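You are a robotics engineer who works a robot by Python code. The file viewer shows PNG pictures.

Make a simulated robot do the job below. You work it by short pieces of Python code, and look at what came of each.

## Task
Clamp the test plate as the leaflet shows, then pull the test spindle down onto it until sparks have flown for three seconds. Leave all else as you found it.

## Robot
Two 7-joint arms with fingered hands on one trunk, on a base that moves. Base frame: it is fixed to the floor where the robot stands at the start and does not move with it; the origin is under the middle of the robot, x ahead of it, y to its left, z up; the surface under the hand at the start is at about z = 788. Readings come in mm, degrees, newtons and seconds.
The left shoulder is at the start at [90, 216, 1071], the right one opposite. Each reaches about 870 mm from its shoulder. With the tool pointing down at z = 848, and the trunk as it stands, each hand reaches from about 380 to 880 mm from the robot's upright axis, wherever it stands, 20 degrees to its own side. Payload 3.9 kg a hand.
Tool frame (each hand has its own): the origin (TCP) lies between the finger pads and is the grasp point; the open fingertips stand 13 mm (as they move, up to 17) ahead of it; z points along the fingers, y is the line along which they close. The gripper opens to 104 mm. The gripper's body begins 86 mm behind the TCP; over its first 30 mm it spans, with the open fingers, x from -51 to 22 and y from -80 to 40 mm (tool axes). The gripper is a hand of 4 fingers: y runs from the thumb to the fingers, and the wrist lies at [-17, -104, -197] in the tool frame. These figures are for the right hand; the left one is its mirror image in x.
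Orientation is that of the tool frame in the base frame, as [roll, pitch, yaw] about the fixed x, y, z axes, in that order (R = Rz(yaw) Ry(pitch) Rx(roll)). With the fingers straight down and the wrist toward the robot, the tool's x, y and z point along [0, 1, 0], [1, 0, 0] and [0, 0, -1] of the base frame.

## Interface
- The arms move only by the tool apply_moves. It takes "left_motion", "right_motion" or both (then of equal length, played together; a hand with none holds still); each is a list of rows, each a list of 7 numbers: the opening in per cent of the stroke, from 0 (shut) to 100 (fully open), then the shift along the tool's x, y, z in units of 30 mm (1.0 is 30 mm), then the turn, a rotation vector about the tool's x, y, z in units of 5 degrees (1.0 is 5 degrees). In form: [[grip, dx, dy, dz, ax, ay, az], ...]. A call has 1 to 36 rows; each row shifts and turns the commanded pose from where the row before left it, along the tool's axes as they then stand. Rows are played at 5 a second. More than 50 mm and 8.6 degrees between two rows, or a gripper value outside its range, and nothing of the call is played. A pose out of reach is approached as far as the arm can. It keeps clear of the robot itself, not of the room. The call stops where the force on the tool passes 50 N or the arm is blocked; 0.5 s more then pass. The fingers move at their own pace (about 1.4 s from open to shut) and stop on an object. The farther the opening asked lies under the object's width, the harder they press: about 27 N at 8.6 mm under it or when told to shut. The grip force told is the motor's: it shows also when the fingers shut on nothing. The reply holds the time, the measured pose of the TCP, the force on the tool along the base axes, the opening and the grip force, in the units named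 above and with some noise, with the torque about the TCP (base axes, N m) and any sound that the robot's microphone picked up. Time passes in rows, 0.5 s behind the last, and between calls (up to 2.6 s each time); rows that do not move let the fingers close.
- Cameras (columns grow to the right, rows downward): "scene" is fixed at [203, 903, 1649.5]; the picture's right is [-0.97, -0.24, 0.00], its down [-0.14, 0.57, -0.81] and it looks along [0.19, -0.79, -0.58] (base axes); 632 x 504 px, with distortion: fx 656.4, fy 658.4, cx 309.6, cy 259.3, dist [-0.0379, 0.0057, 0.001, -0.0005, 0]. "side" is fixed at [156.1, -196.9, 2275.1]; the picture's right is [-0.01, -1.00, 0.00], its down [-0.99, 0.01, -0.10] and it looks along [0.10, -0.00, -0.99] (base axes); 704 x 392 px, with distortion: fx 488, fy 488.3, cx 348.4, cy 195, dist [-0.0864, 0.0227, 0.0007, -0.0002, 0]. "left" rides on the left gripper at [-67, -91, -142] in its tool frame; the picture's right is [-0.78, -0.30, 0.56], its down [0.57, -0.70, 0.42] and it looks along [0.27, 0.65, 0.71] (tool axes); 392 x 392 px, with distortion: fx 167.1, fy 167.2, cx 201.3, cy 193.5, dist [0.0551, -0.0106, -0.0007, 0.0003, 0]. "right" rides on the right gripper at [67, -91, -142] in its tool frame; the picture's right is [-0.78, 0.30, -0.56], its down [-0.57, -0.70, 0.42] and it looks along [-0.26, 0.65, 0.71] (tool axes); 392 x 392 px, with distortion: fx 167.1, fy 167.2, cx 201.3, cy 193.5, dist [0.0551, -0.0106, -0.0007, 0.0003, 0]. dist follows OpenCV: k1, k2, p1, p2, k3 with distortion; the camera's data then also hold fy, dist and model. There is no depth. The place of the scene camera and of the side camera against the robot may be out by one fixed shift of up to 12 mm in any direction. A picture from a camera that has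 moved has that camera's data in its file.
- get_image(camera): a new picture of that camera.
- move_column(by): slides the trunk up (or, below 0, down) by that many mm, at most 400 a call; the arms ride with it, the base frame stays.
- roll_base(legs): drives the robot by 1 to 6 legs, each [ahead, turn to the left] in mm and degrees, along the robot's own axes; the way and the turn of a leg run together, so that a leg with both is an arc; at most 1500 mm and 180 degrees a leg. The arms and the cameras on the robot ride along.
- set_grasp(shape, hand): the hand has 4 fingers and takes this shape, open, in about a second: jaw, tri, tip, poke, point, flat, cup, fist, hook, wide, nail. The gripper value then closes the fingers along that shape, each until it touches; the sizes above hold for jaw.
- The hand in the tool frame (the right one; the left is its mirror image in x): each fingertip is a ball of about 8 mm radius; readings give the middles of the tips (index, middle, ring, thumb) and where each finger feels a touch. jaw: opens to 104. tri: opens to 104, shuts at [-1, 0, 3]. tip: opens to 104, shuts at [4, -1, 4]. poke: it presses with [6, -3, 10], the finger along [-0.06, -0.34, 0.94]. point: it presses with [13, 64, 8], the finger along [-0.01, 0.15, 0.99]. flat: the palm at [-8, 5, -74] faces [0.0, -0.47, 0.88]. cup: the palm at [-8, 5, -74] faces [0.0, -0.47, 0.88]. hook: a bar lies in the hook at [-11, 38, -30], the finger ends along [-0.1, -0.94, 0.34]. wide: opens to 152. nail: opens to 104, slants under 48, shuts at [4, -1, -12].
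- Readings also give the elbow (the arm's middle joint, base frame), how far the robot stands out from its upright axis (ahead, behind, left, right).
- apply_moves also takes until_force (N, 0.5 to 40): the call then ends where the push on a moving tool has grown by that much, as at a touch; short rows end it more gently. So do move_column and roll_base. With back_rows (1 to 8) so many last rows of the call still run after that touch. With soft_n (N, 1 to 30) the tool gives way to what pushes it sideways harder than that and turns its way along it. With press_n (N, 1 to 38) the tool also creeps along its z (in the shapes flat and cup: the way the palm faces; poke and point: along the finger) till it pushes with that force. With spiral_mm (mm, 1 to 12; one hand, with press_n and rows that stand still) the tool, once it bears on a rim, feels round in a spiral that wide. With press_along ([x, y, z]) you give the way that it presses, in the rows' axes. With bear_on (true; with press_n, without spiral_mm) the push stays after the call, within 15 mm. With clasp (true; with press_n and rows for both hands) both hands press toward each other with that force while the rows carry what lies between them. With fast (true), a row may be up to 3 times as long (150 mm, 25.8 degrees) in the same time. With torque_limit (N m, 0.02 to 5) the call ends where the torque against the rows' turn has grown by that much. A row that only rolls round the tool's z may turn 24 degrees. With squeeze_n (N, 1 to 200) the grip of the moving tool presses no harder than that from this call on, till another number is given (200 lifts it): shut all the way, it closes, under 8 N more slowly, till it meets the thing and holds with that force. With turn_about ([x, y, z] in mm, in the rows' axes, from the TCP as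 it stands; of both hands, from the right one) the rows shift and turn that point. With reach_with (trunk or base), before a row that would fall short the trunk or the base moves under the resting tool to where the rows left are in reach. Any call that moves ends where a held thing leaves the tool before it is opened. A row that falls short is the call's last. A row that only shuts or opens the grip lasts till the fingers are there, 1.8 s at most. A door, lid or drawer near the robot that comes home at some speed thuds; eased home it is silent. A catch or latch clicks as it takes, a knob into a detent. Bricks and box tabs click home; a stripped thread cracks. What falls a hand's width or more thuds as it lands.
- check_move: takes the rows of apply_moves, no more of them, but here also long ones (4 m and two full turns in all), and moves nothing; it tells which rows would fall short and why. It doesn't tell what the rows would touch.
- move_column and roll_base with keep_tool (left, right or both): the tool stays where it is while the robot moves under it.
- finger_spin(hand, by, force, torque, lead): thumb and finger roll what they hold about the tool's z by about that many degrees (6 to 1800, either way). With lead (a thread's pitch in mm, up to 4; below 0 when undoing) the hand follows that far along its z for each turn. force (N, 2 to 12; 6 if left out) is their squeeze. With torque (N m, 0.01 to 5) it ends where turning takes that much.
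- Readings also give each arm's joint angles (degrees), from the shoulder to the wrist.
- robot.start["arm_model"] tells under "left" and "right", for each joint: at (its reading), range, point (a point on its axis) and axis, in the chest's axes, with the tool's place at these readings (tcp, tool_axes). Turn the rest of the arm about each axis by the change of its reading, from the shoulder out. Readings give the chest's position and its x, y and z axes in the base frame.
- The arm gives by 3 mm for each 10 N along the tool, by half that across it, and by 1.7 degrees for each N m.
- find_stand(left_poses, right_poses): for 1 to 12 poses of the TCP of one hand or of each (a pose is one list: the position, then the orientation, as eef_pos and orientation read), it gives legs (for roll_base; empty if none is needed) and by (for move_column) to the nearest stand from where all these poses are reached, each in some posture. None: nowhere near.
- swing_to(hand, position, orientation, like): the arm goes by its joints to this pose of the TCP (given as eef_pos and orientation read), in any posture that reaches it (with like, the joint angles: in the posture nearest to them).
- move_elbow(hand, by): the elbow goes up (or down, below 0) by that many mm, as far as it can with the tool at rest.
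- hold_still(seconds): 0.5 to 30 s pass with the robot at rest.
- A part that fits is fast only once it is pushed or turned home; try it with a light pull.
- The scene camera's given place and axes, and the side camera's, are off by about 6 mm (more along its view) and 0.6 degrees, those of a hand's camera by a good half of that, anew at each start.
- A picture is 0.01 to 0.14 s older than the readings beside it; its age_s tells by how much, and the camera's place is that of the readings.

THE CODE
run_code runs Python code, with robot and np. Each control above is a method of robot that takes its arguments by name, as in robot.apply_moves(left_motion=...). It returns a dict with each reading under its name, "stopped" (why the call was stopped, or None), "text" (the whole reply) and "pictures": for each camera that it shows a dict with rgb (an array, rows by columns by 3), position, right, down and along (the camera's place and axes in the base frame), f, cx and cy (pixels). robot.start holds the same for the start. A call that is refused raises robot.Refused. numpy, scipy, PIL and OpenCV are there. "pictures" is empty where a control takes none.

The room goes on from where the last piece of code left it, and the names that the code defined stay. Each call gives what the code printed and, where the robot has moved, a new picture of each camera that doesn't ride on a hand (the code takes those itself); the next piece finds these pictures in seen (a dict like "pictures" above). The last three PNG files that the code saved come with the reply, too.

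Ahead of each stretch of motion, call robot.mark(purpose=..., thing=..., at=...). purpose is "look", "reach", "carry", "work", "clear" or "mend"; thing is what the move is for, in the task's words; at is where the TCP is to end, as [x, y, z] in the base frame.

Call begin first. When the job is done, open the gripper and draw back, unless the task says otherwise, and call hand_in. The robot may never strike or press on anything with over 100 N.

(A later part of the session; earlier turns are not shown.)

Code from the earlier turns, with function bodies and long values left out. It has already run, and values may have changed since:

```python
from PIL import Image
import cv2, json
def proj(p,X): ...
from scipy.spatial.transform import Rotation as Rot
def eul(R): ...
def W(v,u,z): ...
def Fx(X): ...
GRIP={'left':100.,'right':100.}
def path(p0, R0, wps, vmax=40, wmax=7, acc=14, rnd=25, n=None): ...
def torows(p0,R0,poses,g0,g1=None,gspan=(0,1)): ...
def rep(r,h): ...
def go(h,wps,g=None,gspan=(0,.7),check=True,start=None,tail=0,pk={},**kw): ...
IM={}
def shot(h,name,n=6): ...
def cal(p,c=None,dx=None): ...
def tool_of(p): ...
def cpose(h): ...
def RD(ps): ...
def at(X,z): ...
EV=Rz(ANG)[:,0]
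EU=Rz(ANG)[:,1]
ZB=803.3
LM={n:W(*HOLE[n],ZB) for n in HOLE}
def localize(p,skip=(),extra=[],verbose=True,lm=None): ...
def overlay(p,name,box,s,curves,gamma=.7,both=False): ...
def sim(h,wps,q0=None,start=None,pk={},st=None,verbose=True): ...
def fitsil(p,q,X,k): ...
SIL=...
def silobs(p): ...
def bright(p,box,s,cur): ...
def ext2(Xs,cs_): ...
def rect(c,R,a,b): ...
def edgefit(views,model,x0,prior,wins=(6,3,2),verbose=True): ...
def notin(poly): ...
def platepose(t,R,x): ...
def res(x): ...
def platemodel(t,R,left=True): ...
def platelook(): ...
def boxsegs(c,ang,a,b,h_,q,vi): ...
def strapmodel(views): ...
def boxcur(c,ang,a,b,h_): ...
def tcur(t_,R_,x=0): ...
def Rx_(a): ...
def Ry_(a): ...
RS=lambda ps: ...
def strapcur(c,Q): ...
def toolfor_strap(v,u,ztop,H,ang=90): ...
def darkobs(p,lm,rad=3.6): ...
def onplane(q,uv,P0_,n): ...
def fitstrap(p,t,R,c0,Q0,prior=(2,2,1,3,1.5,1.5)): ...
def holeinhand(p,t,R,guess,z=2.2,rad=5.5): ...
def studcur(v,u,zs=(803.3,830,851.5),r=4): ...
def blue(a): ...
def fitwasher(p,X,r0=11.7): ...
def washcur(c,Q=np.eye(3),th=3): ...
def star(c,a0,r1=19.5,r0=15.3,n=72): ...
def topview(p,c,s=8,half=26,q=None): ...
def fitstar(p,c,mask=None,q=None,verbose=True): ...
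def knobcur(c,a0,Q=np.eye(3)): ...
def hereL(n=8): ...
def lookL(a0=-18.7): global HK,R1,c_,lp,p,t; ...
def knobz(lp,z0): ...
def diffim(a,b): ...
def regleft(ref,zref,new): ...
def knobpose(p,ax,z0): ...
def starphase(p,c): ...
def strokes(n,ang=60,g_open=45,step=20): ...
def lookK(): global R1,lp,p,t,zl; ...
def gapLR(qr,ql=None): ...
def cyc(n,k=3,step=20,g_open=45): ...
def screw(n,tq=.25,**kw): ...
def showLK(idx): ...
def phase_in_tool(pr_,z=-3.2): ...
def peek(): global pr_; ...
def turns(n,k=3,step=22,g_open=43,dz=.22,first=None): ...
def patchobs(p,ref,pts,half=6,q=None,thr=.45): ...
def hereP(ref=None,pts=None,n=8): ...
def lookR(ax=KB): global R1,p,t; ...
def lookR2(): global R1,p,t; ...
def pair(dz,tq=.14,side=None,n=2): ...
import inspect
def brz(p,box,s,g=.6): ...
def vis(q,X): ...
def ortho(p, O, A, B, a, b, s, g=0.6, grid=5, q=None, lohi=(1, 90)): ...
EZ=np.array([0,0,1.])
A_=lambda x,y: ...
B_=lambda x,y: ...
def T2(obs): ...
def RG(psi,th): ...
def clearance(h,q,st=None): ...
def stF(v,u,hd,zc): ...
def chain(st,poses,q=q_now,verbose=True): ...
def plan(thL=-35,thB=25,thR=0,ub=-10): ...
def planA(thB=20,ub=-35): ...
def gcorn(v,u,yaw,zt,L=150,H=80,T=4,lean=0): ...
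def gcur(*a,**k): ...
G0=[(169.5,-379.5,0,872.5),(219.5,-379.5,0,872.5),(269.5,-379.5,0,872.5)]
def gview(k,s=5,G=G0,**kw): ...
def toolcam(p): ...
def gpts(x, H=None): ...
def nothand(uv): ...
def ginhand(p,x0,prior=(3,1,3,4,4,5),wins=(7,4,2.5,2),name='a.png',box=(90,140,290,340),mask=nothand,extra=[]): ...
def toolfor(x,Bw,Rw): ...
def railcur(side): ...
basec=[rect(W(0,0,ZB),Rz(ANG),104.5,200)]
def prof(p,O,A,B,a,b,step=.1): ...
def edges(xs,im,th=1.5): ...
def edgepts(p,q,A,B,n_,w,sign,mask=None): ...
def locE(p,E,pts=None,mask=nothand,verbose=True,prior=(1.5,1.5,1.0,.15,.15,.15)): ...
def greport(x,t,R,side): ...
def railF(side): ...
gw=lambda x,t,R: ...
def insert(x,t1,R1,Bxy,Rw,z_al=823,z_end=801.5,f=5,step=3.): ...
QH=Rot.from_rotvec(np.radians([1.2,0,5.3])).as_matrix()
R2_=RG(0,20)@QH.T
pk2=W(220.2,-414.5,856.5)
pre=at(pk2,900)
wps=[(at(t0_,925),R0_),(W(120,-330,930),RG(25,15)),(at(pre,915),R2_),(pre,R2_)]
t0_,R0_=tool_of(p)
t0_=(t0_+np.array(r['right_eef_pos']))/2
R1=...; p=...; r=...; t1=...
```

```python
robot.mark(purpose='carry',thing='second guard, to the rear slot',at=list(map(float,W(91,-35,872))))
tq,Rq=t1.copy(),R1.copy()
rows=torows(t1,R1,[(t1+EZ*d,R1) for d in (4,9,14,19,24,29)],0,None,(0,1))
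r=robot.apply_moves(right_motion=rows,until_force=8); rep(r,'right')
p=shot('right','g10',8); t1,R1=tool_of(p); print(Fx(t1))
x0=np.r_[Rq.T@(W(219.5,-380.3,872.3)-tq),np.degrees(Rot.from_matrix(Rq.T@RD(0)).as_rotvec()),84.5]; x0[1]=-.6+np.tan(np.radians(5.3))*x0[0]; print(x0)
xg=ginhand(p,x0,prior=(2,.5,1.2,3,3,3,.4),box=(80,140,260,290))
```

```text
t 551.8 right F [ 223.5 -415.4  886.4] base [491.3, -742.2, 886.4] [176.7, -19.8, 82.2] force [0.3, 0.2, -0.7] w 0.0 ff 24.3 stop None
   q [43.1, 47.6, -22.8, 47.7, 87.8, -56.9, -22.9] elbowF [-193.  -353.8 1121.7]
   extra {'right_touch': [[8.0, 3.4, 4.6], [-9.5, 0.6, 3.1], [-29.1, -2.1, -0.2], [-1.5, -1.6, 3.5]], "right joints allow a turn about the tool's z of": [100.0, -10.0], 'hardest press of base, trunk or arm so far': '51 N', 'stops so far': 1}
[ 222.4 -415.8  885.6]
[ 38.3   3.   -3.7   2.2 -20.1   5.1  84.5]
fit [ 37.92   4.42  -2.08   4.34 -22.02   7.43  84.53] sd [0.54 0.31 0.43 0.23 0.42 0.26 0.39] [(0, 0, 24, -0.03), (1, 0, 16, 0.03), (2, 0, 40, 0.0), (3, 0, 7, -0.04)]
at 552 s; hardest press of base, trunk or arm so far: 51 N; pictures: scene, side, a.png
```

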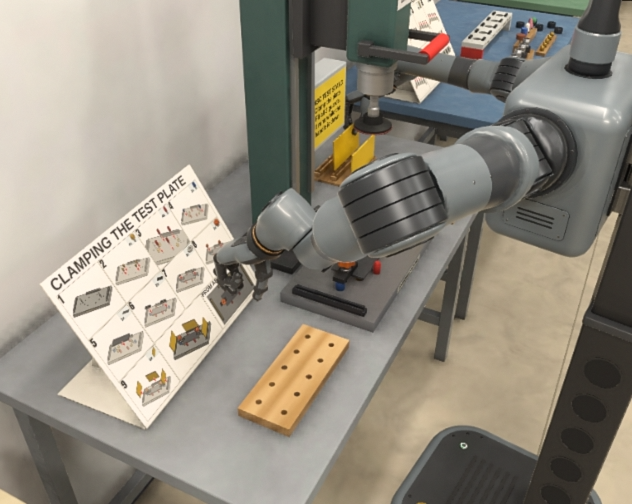

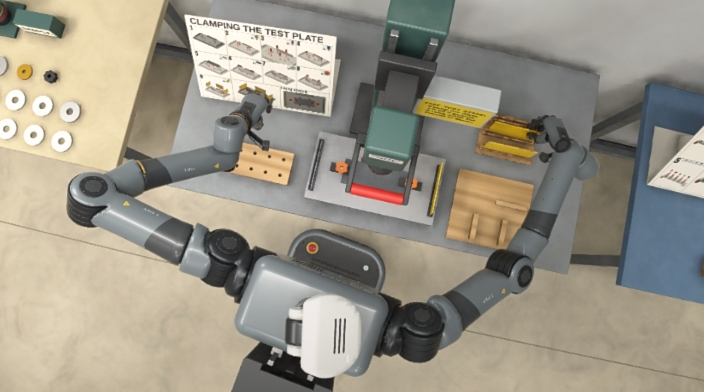

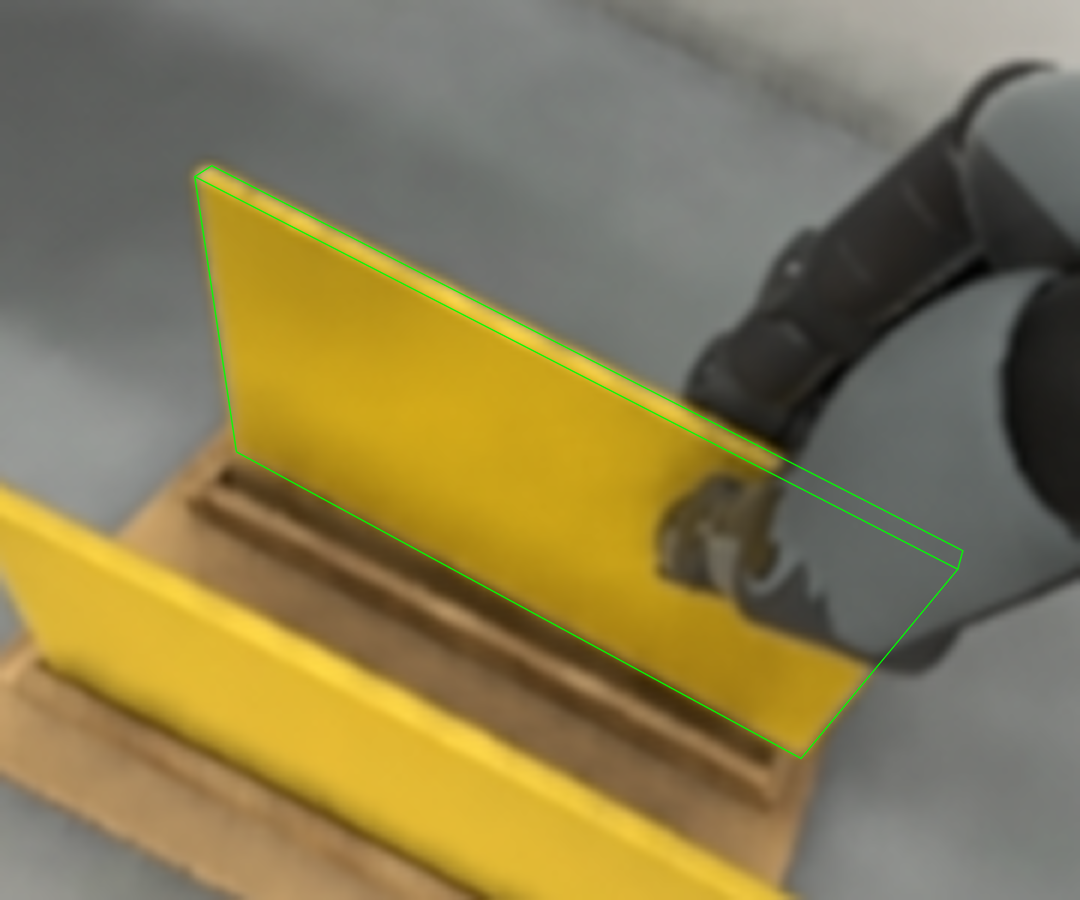

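```python
for k in ['l9','l10','l11','x35','x34','x26','x32','x42','x45','x83','x107','x153','x62','x58','x120','rk138','x29']:
    P_=IM[k]; rng=(30,70) if k in('x62','x58','x120','rk138','x29') else (-70,-50) if k in('x35','x34','x42') else (-25,25)
    e=[x for x in edges(*prof(P_,W(0,0,ZB),EV,EU,(76,92),rng),4) if x[1]<0]
    print(k,np.round(Fx(P_['loc'][0]['position'])),e,'| ends',[x for x in edges(*prof(P_,W(0,0,ZB),EU,EV,(-90,-72),(85,88)),4) if x[1]<0],[x for x in edges(*prof(P_,W(0,0,ZB),EU,EV,(72,90),(85,88)),4) if x[1]>0])
print('left rail')
for k in ['x75','x93','x117','x119','x125','x135','rk138','x120','x30','x50','l13','x57','x59']:
    P_=IM[k]; print(k,np.round(Fx(P_['loc'][0]['position'])),edges(*prof(P_,W(0,0,ZB),EU,EV,(170,206),(-65,-30)),8))
```

```text
l9 [-65.  12. 976.] [(84.1, -36)] | ends [(-85.8, -6), (-81.9, -37), (-78.2, -5), (-76.4, -4)] [(80.1, 13), (84.1, 4)]
l10 [-66.  11. 956.] [(84.2, -37)] | ends [(-85.8, -4), (-84.7, -7), (-81.7, -39), (-78.5, -7), (-76.0, -5)] [(75.5, 10), (78.7, 18), (86.6, 5), (88.8, 7)]
l11 [-67.  12. 956.] [(84.2, -37)] | ends [(-85.0, -9), (-81.9, -42), (-79.3, -4), (-76.4, -4)] [(75.4, 6), (78.6, 16), (86.4, 5), (88.6, 7), (89.5, 7)]
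x35 [-52. -12. 961.] [(84.0, -39)] | ends [(-86.9, -5), (-84.0, -7), (-81.4, -41), (-78.2, -5), (-76.2, -5)] []
x34 [-49. -14. 983.] [(84.2, -39)] | ends [(-84.3, -5), (-81.3, -45), (-78.4, -5)] [(75.3, 20)]
x26 [ -83. -124.  957.] [(84.3, -11)] | ends [(-80.4, -18)] [(77.6, 8), (83.7, 30)]
x32 [ -46. -112.  960.] [] | ends [(-85.6, -5), (-80.5, -41)] [(77.9, 8), (82.9, 29), (83.9, 30)]
x42 [-146.  -10.  960.] [(84.2, -11), (91.6, -5)] | ends [(-81.5, -39), (-77.0, -5)] [(85.4, 10)]
x45 [-113. -124.  958.] [(84.2, -30)] | ends [(-78.9, -14), (-75.0, -28)] [(75.2, 5), (76.4, 5), (79.7, 15), (80.7, 12), (83.7, 22), (85.7, 6)]
x83 [-101.  -40.  979.] [(85.8, -19)] | ends [(-80.6, -18), (-76.2, -5)] [(76.1, 6), (81.4, 27), (84.2, 4)]
x107 [-92. -42. 978.] [(85.2, -22)] | ends [(-80.7, -20), (-74.7, -5)] [(74.5, 5), (75.5, 6), (81.3, 30)]
x153 [-103.  -60. 1007.] [(85.9, -20)] | ends [(-80.3, -13), (-74.0, -5)] [(75.9, 7), (77.7, 4), (81.5, 20)]
x62 [-89.  52. 975.] [(84.3, -20)] | ends [] [(81.4, 32)]
x58 [-87.  51. 992.] [(84.2, -19)] | ends [] [(80.9, 32)]
x120 [  -8.  216. 1011.] [(84.3, -18)] | ends [] [(79.5, 19)]
rk138 [ -58.  200. 1005.] [(83.6, -6)] | ends [] [(79.5, 15), (81.1, 23), (82.8, 15)]
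x29 [-93. 172. 958.] [(84.3, -16)] | ends [] [(80.1, 35), (84.6, 9)]
left rail
x75 [-100.  171.  978.] [(174.0, -10), (176.8, -20), (181.4, -35), (183.1, 48), (187.7, -43), (191.0, 40), (194.8, 43), (199.9, -25)]
x93 [-92. 167. 978.] [(174.3, -12), (177.2, -23), (178.8, 16), (182.2, -34), (183.8, 44), (188.1, -40), (191.9, 41), (195.7, 48), (200.3, -27)]
x117 [ -93.  173. 1006.] [(174.8, -10), (177.4, -10), (182.0, -28), (183.8, 38), (188.9, -36), (191.6, 33), (195.4, 38), (200.9, -26)]
x119 [ -99.  155. 1011.] [(173.9, -9), (177.3, -29), (179.3, 20), (182.6, -25), (184.5, 29), (188.0, -32), (192.3, 32), (196.1, 38), (200.2, -22)]
x125 [-102.  154. 1009.] [(174.2, -9), (177.7, -31), (179.7, 21), (183.0, -24), (184.9, 30), (188.4, -35), (192.7, 33), (196.5, 36), (200.6, -19)]
x135 [-105.  148. 1005.] [(173.5, -9), (177.3, -32), (179.6, 24), (183.1, -24), (184.9, 27), (187.9, -32), (192.8, 32), (196.6, 38), (200.0, -17)]
rk138 [ -58.  200. 1005.] [(171.6, -9), (174.9, -23), (179.1, -35), (182.2, 51), (186.9, -61), (188.7, 46), (191.3, -8), (192.9, 57), (200.0, -43)]
x120 [  -8.  216. 1011.] [(173.2, -29), (177.3, -28), (181.8, 31), (185.1, -43), (186.8, 41), (190.2, -14), (192.3, 46), (195.2, 9), (199.6, -37)]
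x30 [-138.  210.  958.] [(172.8, -43), (176.8, -41), (179.6, 9), (182.0, 43), (185.1, -57), (186.7, 44), (192.6, 46), (199.7, -52), (201.2, 17)]
x50 [-105.  132. 1028.] [(177.6, -48), (181.0, 29), (184.4, -34), (186.2, 30), (188.1, -35), (194.4, 39), (198.1, 52), (200.5, -29)]
l13 [-161.  309. 1039.] [(171.4, -19), (174.7, -9), (180.3, 24), (184.4, -16), (190.4, -8), (192.6, 36), (199.8, -10)]
x57 [-120.  271. 1041.] [(170.5, -38), (172.9, 9), (174.6, -31), (177.3, -8), (182.1, 10), (184.0, 27), (187.4, -16), (191.3, -8), (193.0, 48), (200.1, -28)]
x59 [-120.  271. 1041.] [(170.6, -40), (173.0, 10), (174.6, -32), (177.3, -8), (182.0, 11), (184.1, 28), (187.4, -17), (191.3, -9), (193.0, 50), (200.2, -29)]
at 552 s; hardest press of base, trunk or arm so far: 51 N; pictures: none, as the robot has not moved
```

```python
xm=(xg+np.r_[x0[:3],xg[3],x0[4],xg[5],84.5])/2; xm[1]=xg[1]
tp,Rp=toolfor(xm,W(91,0,832),RD(0)); print(Fx(tp),eul(Rp))
t0_,R0_=t1,R1
wps=[(at(t1,968)-EV*2,R1),(W(98,-385,966),Rp),(W(96,-190,928),Rp),(W(88,-100,912),Rp),(tp,Rp)]
pk=dict(vmax=36,acc=9,rnd=[18,40,40,30])
sim('right',wps,start=(t0_,R0_),pk=pk)
for t_,R_ in path(t0_,R0_,wps,**pk)[::2]:
    P_=gpts(xg); print(np.round(Fx(t_)),'bottom',np.round(Fx(t_+R_@P_(1,0,1))),np.round(Fx(t_+R_@P_(-1,0,1))),'knuckle',np.round(Fx(t_+R_@[-11,53,-22])))
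```

```text
[ 92.1 -34.7 900. ] [174.  -20.7  85.1]
clear (47, 'disc') at [ 90.9 -54.3 903.6] end (48, 'disc') ikerr 0.0 min|q6| 44 maxdq 13 margin 21 [ 14.4  40.2 -41.3 119.9  24.2 -54.7  50.4]
[ 222. -416.  891.] bottom [ 222. -309.  819.] [ 217. -458.  825.] knuckle [ 276. -430.  911.]
[ 221. -416.  929.] bottom [ 221. -309.  857.] [ 216. -458.  863.] knuckle [ 275. -430.  949.]
[ 185. -407.  967.] bottom [ 185. -300.  896.] [ 181. -449.  901.] knuckle [ 238. -420.  988.]
[ 117. -386.  966.] bottom [ 116. -279.  895.] [ 115. -427.  898.] knuckle [ 170. -398.  987.]
[  97. -321.  954.] bottom [  96. -214.  884.] [  96. -362.  886.] knuckle [ 150. -334.  975.]
[  97. -251.  940.] bottom [  96. -143.  870.] [  96. -292.  872.] knuckle [ 149. -263.  962.]
[  95. -180.  926.] bottom [ 94. -72. 856.] [  94. -221.  859.] knuckle [ 148. -192.  948.]
[  89. -109.  914.] bottom [ 88.  -2. 844.] [  88. -150.  846.] knuckle [ 142. -122.  935.]
[ 91. -54. 904.] bottom [ 90.  53. 834.] [ 90. -95. 836.] knuckle [144. -67. 925.]
[ 92. -35. 900.] bottom [ 91.  73. 830.] [ 91. -76. 832.] knuckle [145. -47. 922.]
at 552 s; hardest press of base, trunk or arm so far: 51 N; pictures: none, as the robot has not moved
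```

```python
tp=tp-EV*2.0; wps[-1]=(tp,Rp)
robot.mark(purpose='carry',thing='second guard, to the rear slot',at=list(map(float,tp)))
r=go('right',wps,start=(t0_,R0_),pk=pk,tail=1)
p=shot('right','g11',8); xg2=ginhand(p,xg,prior=(2,.5,1.5,3,3,3,.4),name=None)
z,t1,R1=localize(p,skip=set(LM),extra=silobs(p)); greport(xg2,t1,R1,'B')
def railF(side):
    if side=='R': return lambda a,c,z: W(a,-184.9-c,z)
    if side=='L': return lambda a,c,z: W(a,185.0+c,z)
    return lambda a,c,z: W(91.7+c,a,z)
overlay(p,'a.png',(0,60,300,360),4,railcur('B')[:2]+basec+gw(xg2,t1,R1),.7)
```

```text
t 556.0 right F [ 88.5 -33.4 901.9] base [449.2, -339.2, 901.9] [174.0, -20.9, 85.5] force [0.0, -0.5, -1.3] w 0.0 ff 24.2 stop None
   q [14.3, 40.8, -41.4, 120.9, 24.4, -55.0, 50.7] elbowF [-305.7 -331.8 1019. ]
   extra {'right_touch': [[8.3, 3.7, 3.8], [-10.6, 1.1, 3.4], [-29.2, -2.2, -0.1], [-0.8, -2.2, 3.2]], "right joints allow a turn about the tool's z of": [80.0, -220.0], 'hardest press of base, trunk or arm so far': '51 N', 'stops so far': 1}
fit [ 37.69   5.43  -1.07   4.86 -23.03   8.36  84.58] sd [0.62 0.32 0.44 0.23 0.46 0.27 0.4 ] [(0, 0, 24, 0.01), (1, 0, 16, 0.04), (2, 0, 40, -0.0), (3, 0, 7, -0.02)]
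loc ['s_pinLf'] dF [ 2.1 -0.4 -0.2] rot [-0.03 -0.04 -0.02] rms px 0.02 TCP F [ 88.5 -34.3 901.2]
guard bottom ends [ 88.4  72.3 829.1] [ 86.6 -76.3 834. ] mid [ 87.5  -2.  831.6] top mid [ 88.5   0.7 916.1]
at 556 s; hardest press of base, trunk or arm so far: 51 N; pictures: scene, side, a.png
```

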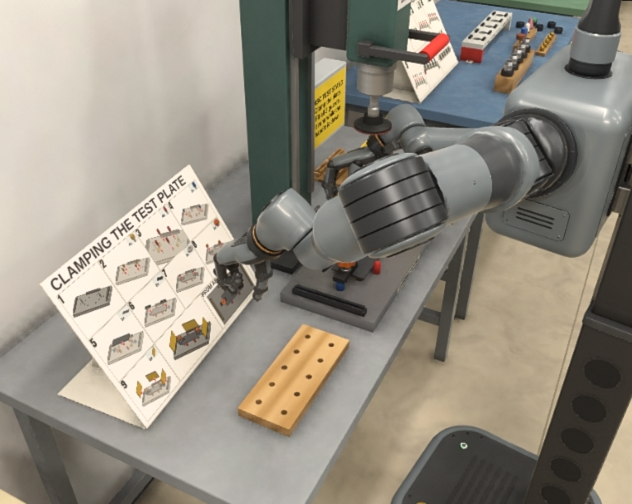

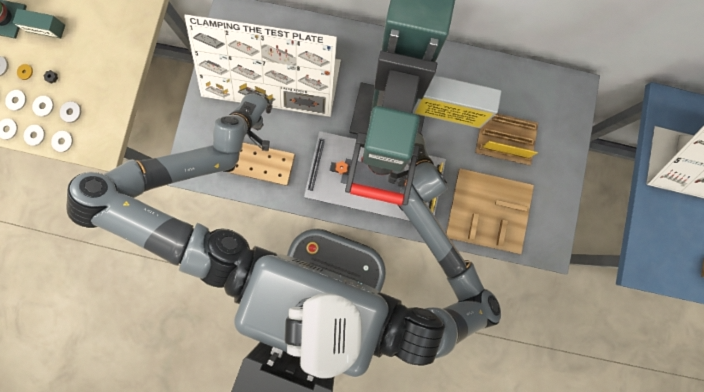

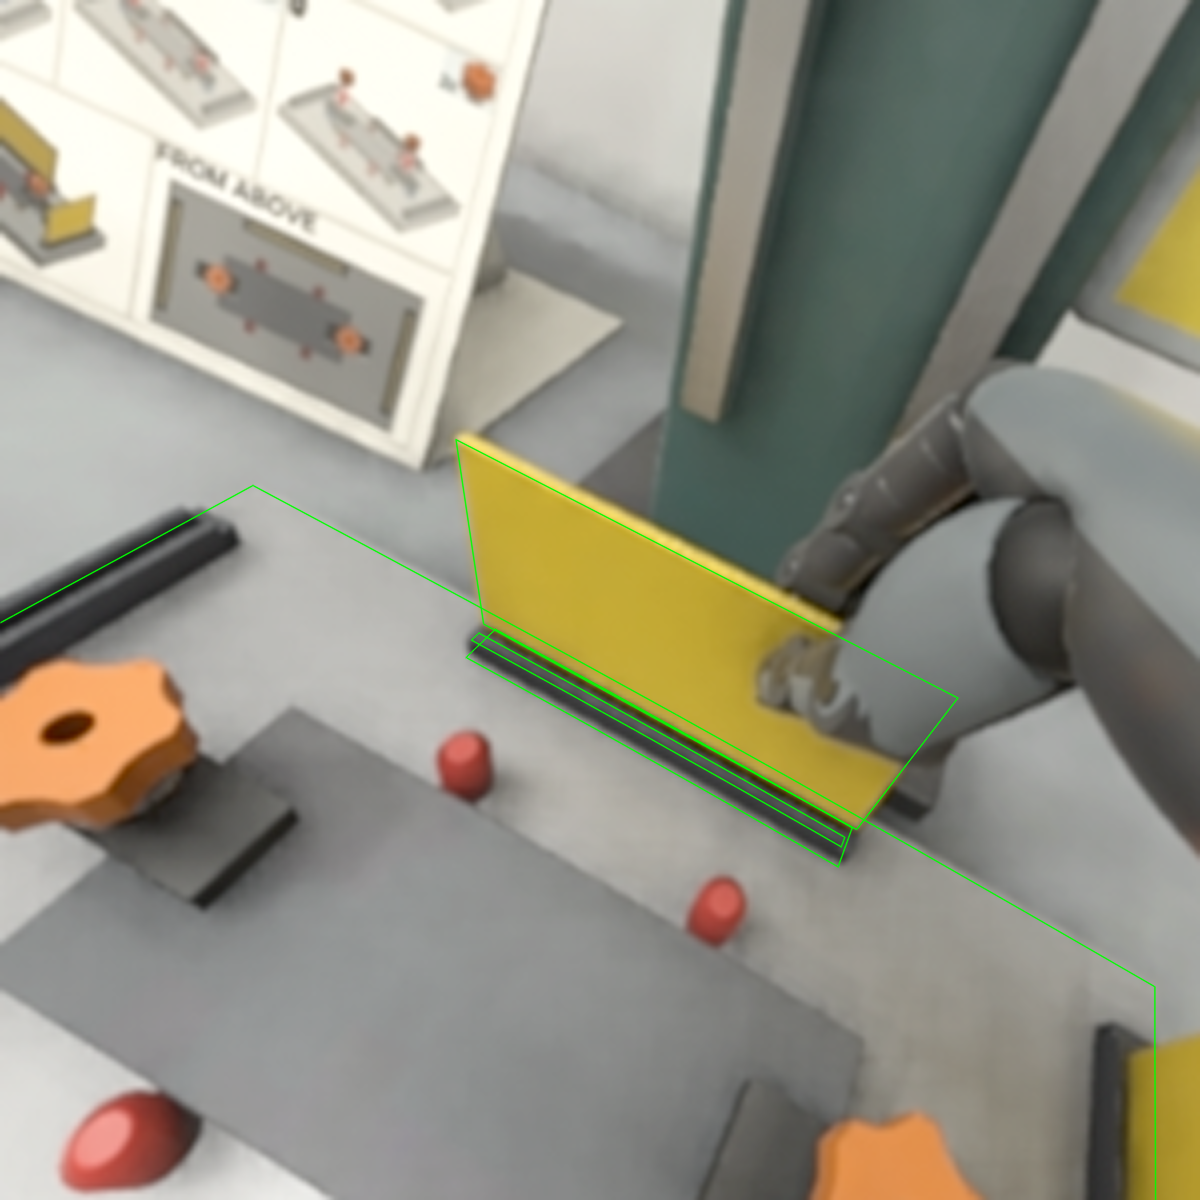

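```python
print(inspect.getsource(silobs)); print({k:Fx(v) if np.shape(v)==(3,) else v for k,v in SIL.items()} if isinstance(SIL,dict) else SIL)
EB=[(W(84.25,72,ZB),W(84.25,5,ZB),12,-EV),(W(84.25,-5,ZB),W(84.25,-72,ZB),12,-EV),(W(20,177.4,ZB),W(72,177.4,ZB),12,-EU),(W(30,-177.5,ZB),W(72,-177.5,ZB),12,EU)]
z,t1,R1=locE(p,EB); greport(xg2,t1,R1,'B'); greport(xg,t1,R1,'B')
Image.fromarray(bright(p,(105,200,235,290),7,railcur('B')[:2]+gw(xg2,t1,R1))).save('a.png')
```

```text
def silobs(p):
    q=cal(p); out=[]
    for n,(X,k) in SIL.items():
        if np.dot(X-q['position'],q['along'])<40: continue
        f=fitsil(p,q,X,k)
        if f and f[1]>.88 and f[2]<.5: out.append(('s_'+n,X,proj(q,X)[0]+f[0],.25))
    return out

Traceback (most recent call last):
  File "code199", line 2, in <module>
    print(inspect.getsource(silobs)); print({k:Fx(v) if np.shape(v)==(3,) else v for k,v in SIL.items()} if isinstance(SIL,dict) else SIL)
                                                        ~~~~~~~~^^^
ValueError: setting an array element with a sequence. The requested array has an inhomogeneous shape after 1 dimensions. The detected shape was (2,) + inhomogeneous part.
at 556 s; hardest press of base, trunk or arm so far: 51 N; pictures: none, as the robot has not moved
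```

```python
for n,(X,k) in SIL.items(): print(n,Fx(X),fitsil(p,cal(p),X,k))
EB=[(W(84.25,72,ZB),W(84.25,5,ZB),12,-EV),(W(84.25,-5,ZB),W(84.25,-72,ZB),12,-EV),(W(20,177.4,ZB),W(72,177.4,ZB),12,-EU),(W(30,-177.5,ZB),W(72,-177.5,ZB),12,EU)]
def silobs2(p):
    q=cal(p); out=[]
    for n,(X,k) in SIL.items():
        if np.dot(X-q['position'],q['along'])<40: continue
        f=fitsil(p,q,X,k)
        if f and f[1]>.7 and f[2]<.6: out.append(('s_'+n,X,proj(q,X)[0]+f[0],.35))
    return out
z,t1,R1=locE(p,EB,pts=silobs2(p)); greport(xg2,t1,R1,'B'); greport(xg,t1,R1,'B')
Image.fromarray(bright(p,(105,200,235,290),7,railcur('B')[:2]+gw(xg2,t1,R1))).save('a.png')
```

```text
pinLb [ 46.9  46.5 831.5] (array([-1.1,  0.3]), np.float64(0.875), np.float64(0.1345860550637125), np.float64(-0.5970718302596559))
pinLf [-47.4  46.4 831.5] (array([-3.5,  3.1]), np.float64(0.8958333333333334), np.float64(0.3097891155207582), np.float64(-0.24374636185120005))
pinRb [ 46.7 -46.2 831.5] (array([-0. ,  1.2]), np.float64(0.8333333333333334), np.float64(0.18741241074174686), np.float64(-0.3738590787218188))
pinRf [-46.1 -45.4 831.5] None
locE dF [ 1.6 -0.  -1.1] rot [ 0.05  0.04 -0.05] TCP [ 88.1 -34.  900.2] edges [(12, 0.1), (12, 0.06), (12, -0.05), (12, -0.08)] pts [('s_pinLb', [0.13, 0.42]), ('s_pinLf', [0.89, -0.54]), ('s_pinRb', [-0.35, -0.15])]
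guard bottom ends [ 87.9  72.7 828.3] [ 86.1 -75.9 833. ] mid [ 87.   -1.6 830.6] top mid [ 88.1   1.1 915.2]
guard bottom ends [ 86.7  74.  830.6] [ 87.  -74.7 832.6] mid [ 86.8  -0.4 831.6] top mid [ 87.    0.8 916.1]
at 556 s; hardest press of base, trunk or arm so far: 51 N; pictures: a.png
```

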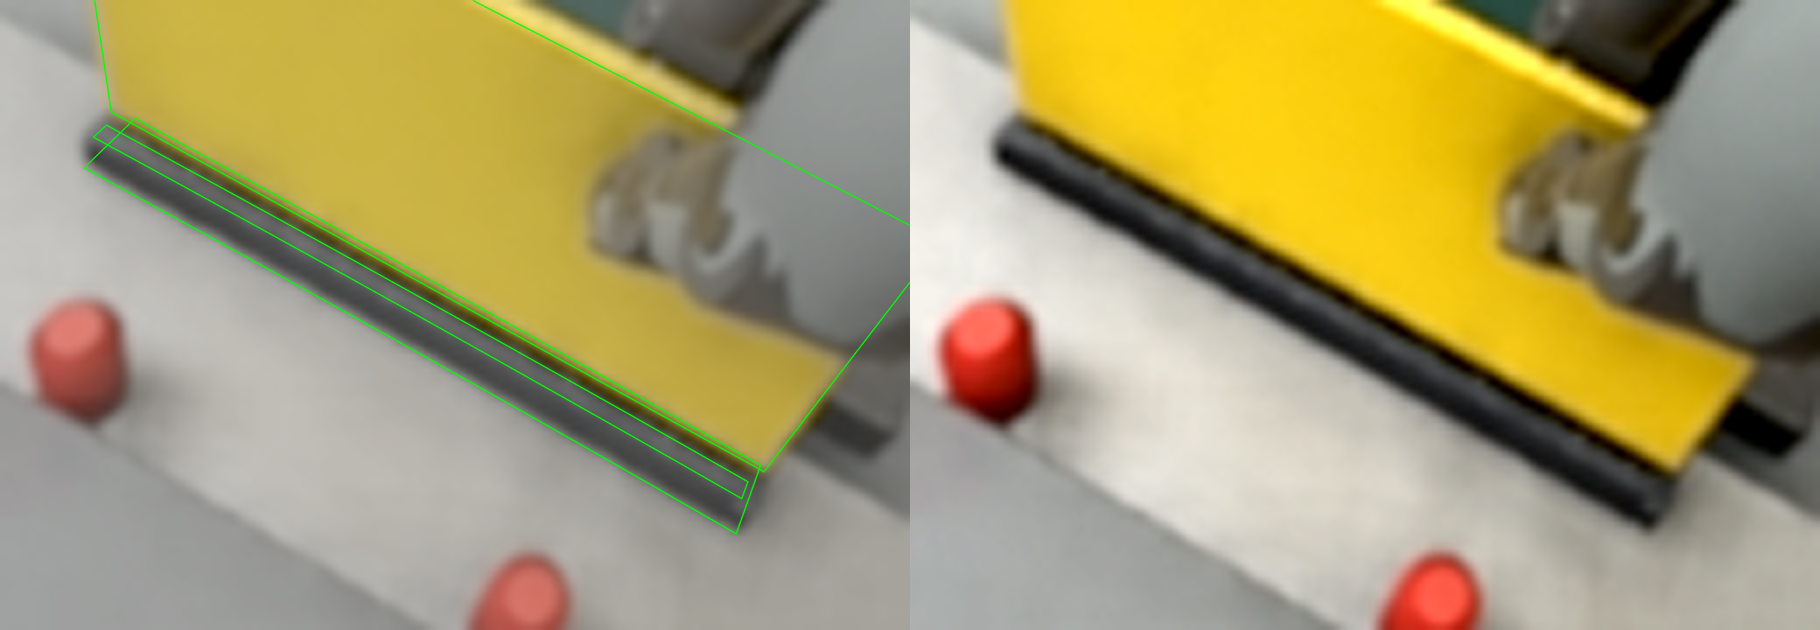

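```python
pb=shot('right','g12',8)
def yedge(p,x,A,B,n=20,w=5):
    q=toolcam(p); P_=gpts(x); X=np.linspace(P_(*A),P_(*B),n); uv=proj(q,X); tn=uv[-1]-uv[0]; tn/=np.linalg.norm(tn); nr=np.array([-tn[1],tn[0]])
    if (uv.mean(0)-proj(q,P_(0,0,.5))[0])@nr<0: nr=-nr
    a=p['rgb'].astype(np.float32); Y=(a[...,0]+a[...,1])/2-a[...,2]; ts=np.arange(-w,w+.01,.1); pts=uv[:,None]+nr*ts[:,None]
    v=cv2.remap(Y,pts[...,0].astype(np.float32),pts[...,1].astype(np.float32),cv2.INTER_CUBIC).mean(0); g=-np.gradient(v); k=g.argmax(); m=g>.6*g[k]
    return round(float((ts[m]*(g[m]-.6*g[k])).sum()/(g[m]-.6*g[k]).sum()),2)
for k in ['g9','g10','g11','g12']:
    P0=IM[k]; print(k,'topL',yedge(P0,xg,(.97,1,0),(.7,1,0)),'topM',yedge(P0,xg,(.1,1,0),(-.3,1,0)),'left up',yedge(P0,xg,(1,-1,.05),(1,-1,.3)),'left low',yedge(P0,xg,(1,-1,.5),(1,-1,.75)),'right',yedge(P0,xg,(-1,-1,.55),(-1,-1,.78)),'botL',yedge(P0,xg,(.95,-1,1),(.5,-1,1)),'botR',yedge(P0,xg,(-.5,-1,1),(-.95,-1,1)))
```

```text
g9 topL -1.38 topM -0.36 left up 2.74 left low 2.5 right -2.24 botL -4.49 botR -4.88
g10 topL -0.15 topM 0.04 left up -0.21 left low -0.23 right -0.25 botL -0.22 botR -0.29
g11 topL 0.13 topM 0.44 left up -1.49 left low -1.34 right 0.71 botL 0.17 botR 0.62
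g12 topL 0.12 topM 0.44 left up -1.48 left low -1.33 right 0.7 botL 0.18 botR 0.61
at 556 s; hardest press of base, trunk or arm so far: 51 N; pictures: none, as the robot has not moved
```

```python
xg=xg2; ta,Ra=toolfor(xg,W(91.7,.3,823),RD(0)); print(Fx(ta),eul(Ra),Fx(ta+Ra@[-11,52,-22]))
robot.mark(purpose='carry',thing='second guard, to the rear slot',at=list(map(float,ta)))
r=go('right',[(ta,Ra)],start=(t1,R1),pk=dict(n=3),until_force=4)
p=shot('right','g13',8); xg2=ginhand(p,xg,prior=(2,.5,1.5,3,3,3,.4),name=None)
z,t1,R1=locE(p,EB,pts=silobs2(p)); greport(xg2,t1,R1,'B')
Image.fromarray(bright(p,(105,200,235,290),7,railcur('B')[:2]+gw(xg2,t1,R1))).save('a.png')
```

```text
[ 92.4 -34.3 891.5] [173.1 -22.5  86.3] [144.2 -46.5 913.3]
t 556.9 right F [ 92.3 -35.2 893.5] base [452.5, -341.8, 893.5] [173.1, -22.3, 86.2] force [-0.2, 0.0, -1.2] w 0.0 ff 23.6 stop None
   q [13.6, 40.7, -41.2, 119.1, 25.5, -51.5, 49.4] elbowF [-309.6 -332.9 1017.4]
   extra {'right_touch': [[8.1, 3.6, 4.1], [-9.7, 1.3, 3.2], [-29.0, -2.2, -0.4], [-0.5, -2.3, 2.6]], "right joints allow a turn about the tool's z of": [90.0, -40.0], 'hardest press of base, trunk or arm so far': '51 N', 'stops so far': 1}
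fit [ 37.45   5.41  -1.1    4.91 -22.87   8.17  84.49] sd [0.66 0.27 0.37 0.21 0.47 0.27 0.4 ] [(0, 0, 24, 0.0), (1, 0, 16, -0.02), (2, 0, 40, 0.01), (3, 0, 7, 0.06)]
locE dF [ 1.4 -1.3 -0.1] rot [ 0.04  0.05 -0.08] TCP [ 92.3 -34.9 891.4] edges [(12, 0.13), (12, 0.0), (10, -0.09), (12, -0.12)] pts [('s_pinLb', [0.16, 0.21]), ('s_pinLf', [0.91, -0.54]), ('s_pinRb', [-0.43, -0.14])]
guard bottom ends [ 91.6  73.7 822.7] [ 91.5 -75.  822.8] mid [ 91.5  -0.6 822.8] top mid [ 91.9  -0.6 907.3]
at 557 s; hardest press of base, trunk or arm so far: 51 N; pictures: scene, side, a.png
```

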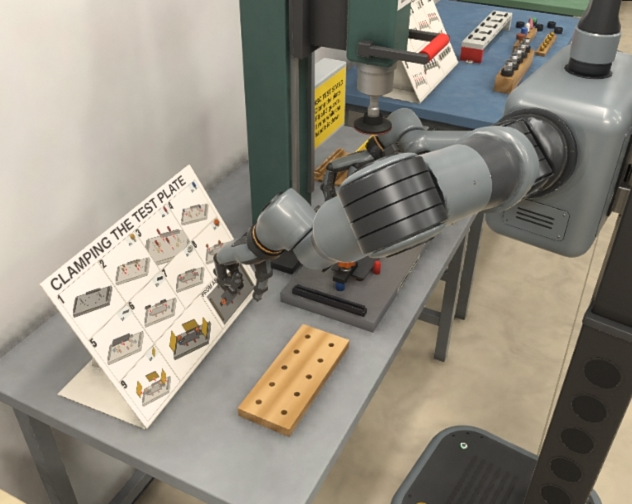

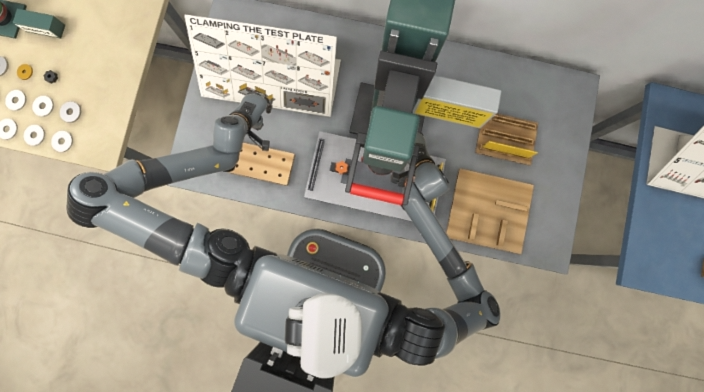

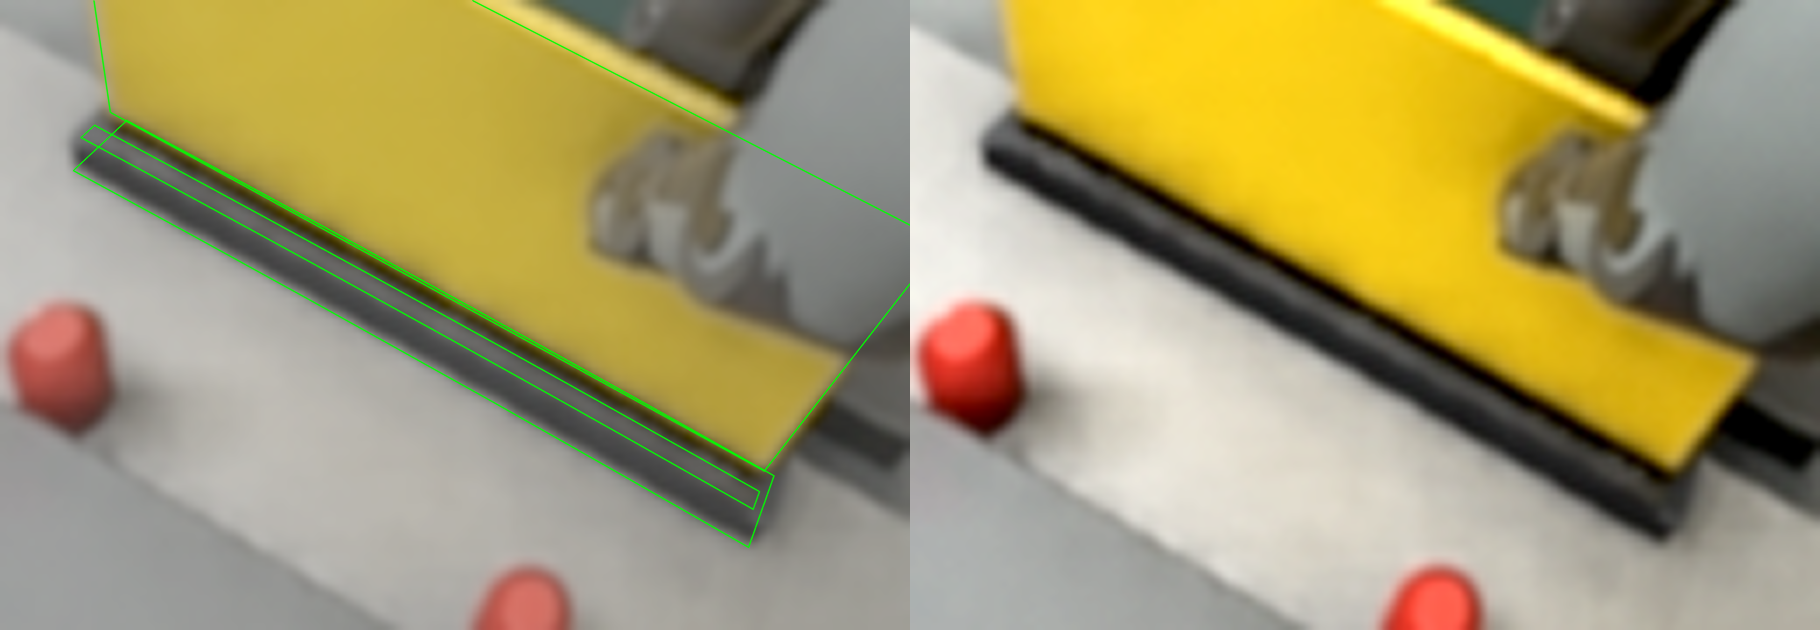

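```python
xg=xg2
robot.mark(purpose='work',thing='second guard into the rear slot',at=list(map(float,W(92.4,-34.5,871))))
r=insert(xg,t1,R1,W(91.7,0,0),RD(0),z_al=819,z_end=799.5,f=5.5)
p=shot('right','g14',8); z,t1,R1=locE(p,EB,pts=silobs2(p)); greport(xg,t1,R1,'B')
P0=p; print('topL',yedge(P0,xg,(.97,1,0),(.7,1,0)),'topM',yedge(P0,xg,(.1,1,0),(-.3,1,0)),'left up',yedge(P0,xg,(1,-1,.05),(1,-1,.3)),'left low',yedge(P0,xg,(1,-1,.5),(1,-1,.75)),'right',yedge(P0,xg,(-1,-1,.55),(-1,-1,.78)))
seat=[np.array([W(89.7,a,z_) for a,z_ in((74.4,ZB),(74.4,887.8),(-74.4,887.8),(-74.4,ZB),(74.4,ZB))])]
Image.fromarray(bright(p,(95,155,245,290),6,railcur('B')[:1]+seat)).save('a.png')
```

```text
t 559.5 right F [ 93.5 -33.2 873.4] base [454.1, -340.2, 873.4] [172.7, -22.3, 86.4] force [-1.0, 0.0, 0.8] w 0.0 ff 23.9 stop stopped in row 9 (right hand): the force on the tool changed by as much as was asked; the commanded pose now lies on the row's line, as far along as the tool got
   q [12.2, 39.5, -42.1, 116.6, 23.6, -48.5, 48.7] elbowF [-317.2 -322.7 1010.6]
   extra {'right_touch': [[7.7, 2.9, 4.2], [-10.9, 1.0, 2.6], [-29.2, -2.0, 0.6], [-1.4, -2.3, 2.8]], "right joints allow a turn about the tool's z of": [90.0, -40.0], 'hardest press of base, trunk or arm so far': '51 N', 'stops so far': 1, 'stopped in row 9 (right hand)': "the force on the tool changed by as much as was asked; the commanded pose now lies on the row's line, as far along as the tool got"}
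aim end [ 92.2 -34.4 868.1] torque [-0.04, 0.0, 0.02]
locE dF [ 1.  -0.5 -1.1] rot [ 0.01  0.01 -0.01] TCP [ 91.8 -34.  872.3] edges [(12, 0.03), (12, 0.01), (10, 0.03), (12, -0.03)] pts [('s_pinLb', [0.52, 0.21]), ('s_pinRb', [-0.13, -0.28])]
guard bottom ends [ 91.8  74.8 803.8] [ 91.7 -73.9 803.6] mid [ 91.8   0.5 803.7] top mid [ 91.3   0.4 888.2]
topL -0.09 topM 0.29 left up -0.11 left low 0.11 right 0.03
at 560 s; hardest press of base, trunk or arm so far: 51 N; pictures: scene, side, a.png
```

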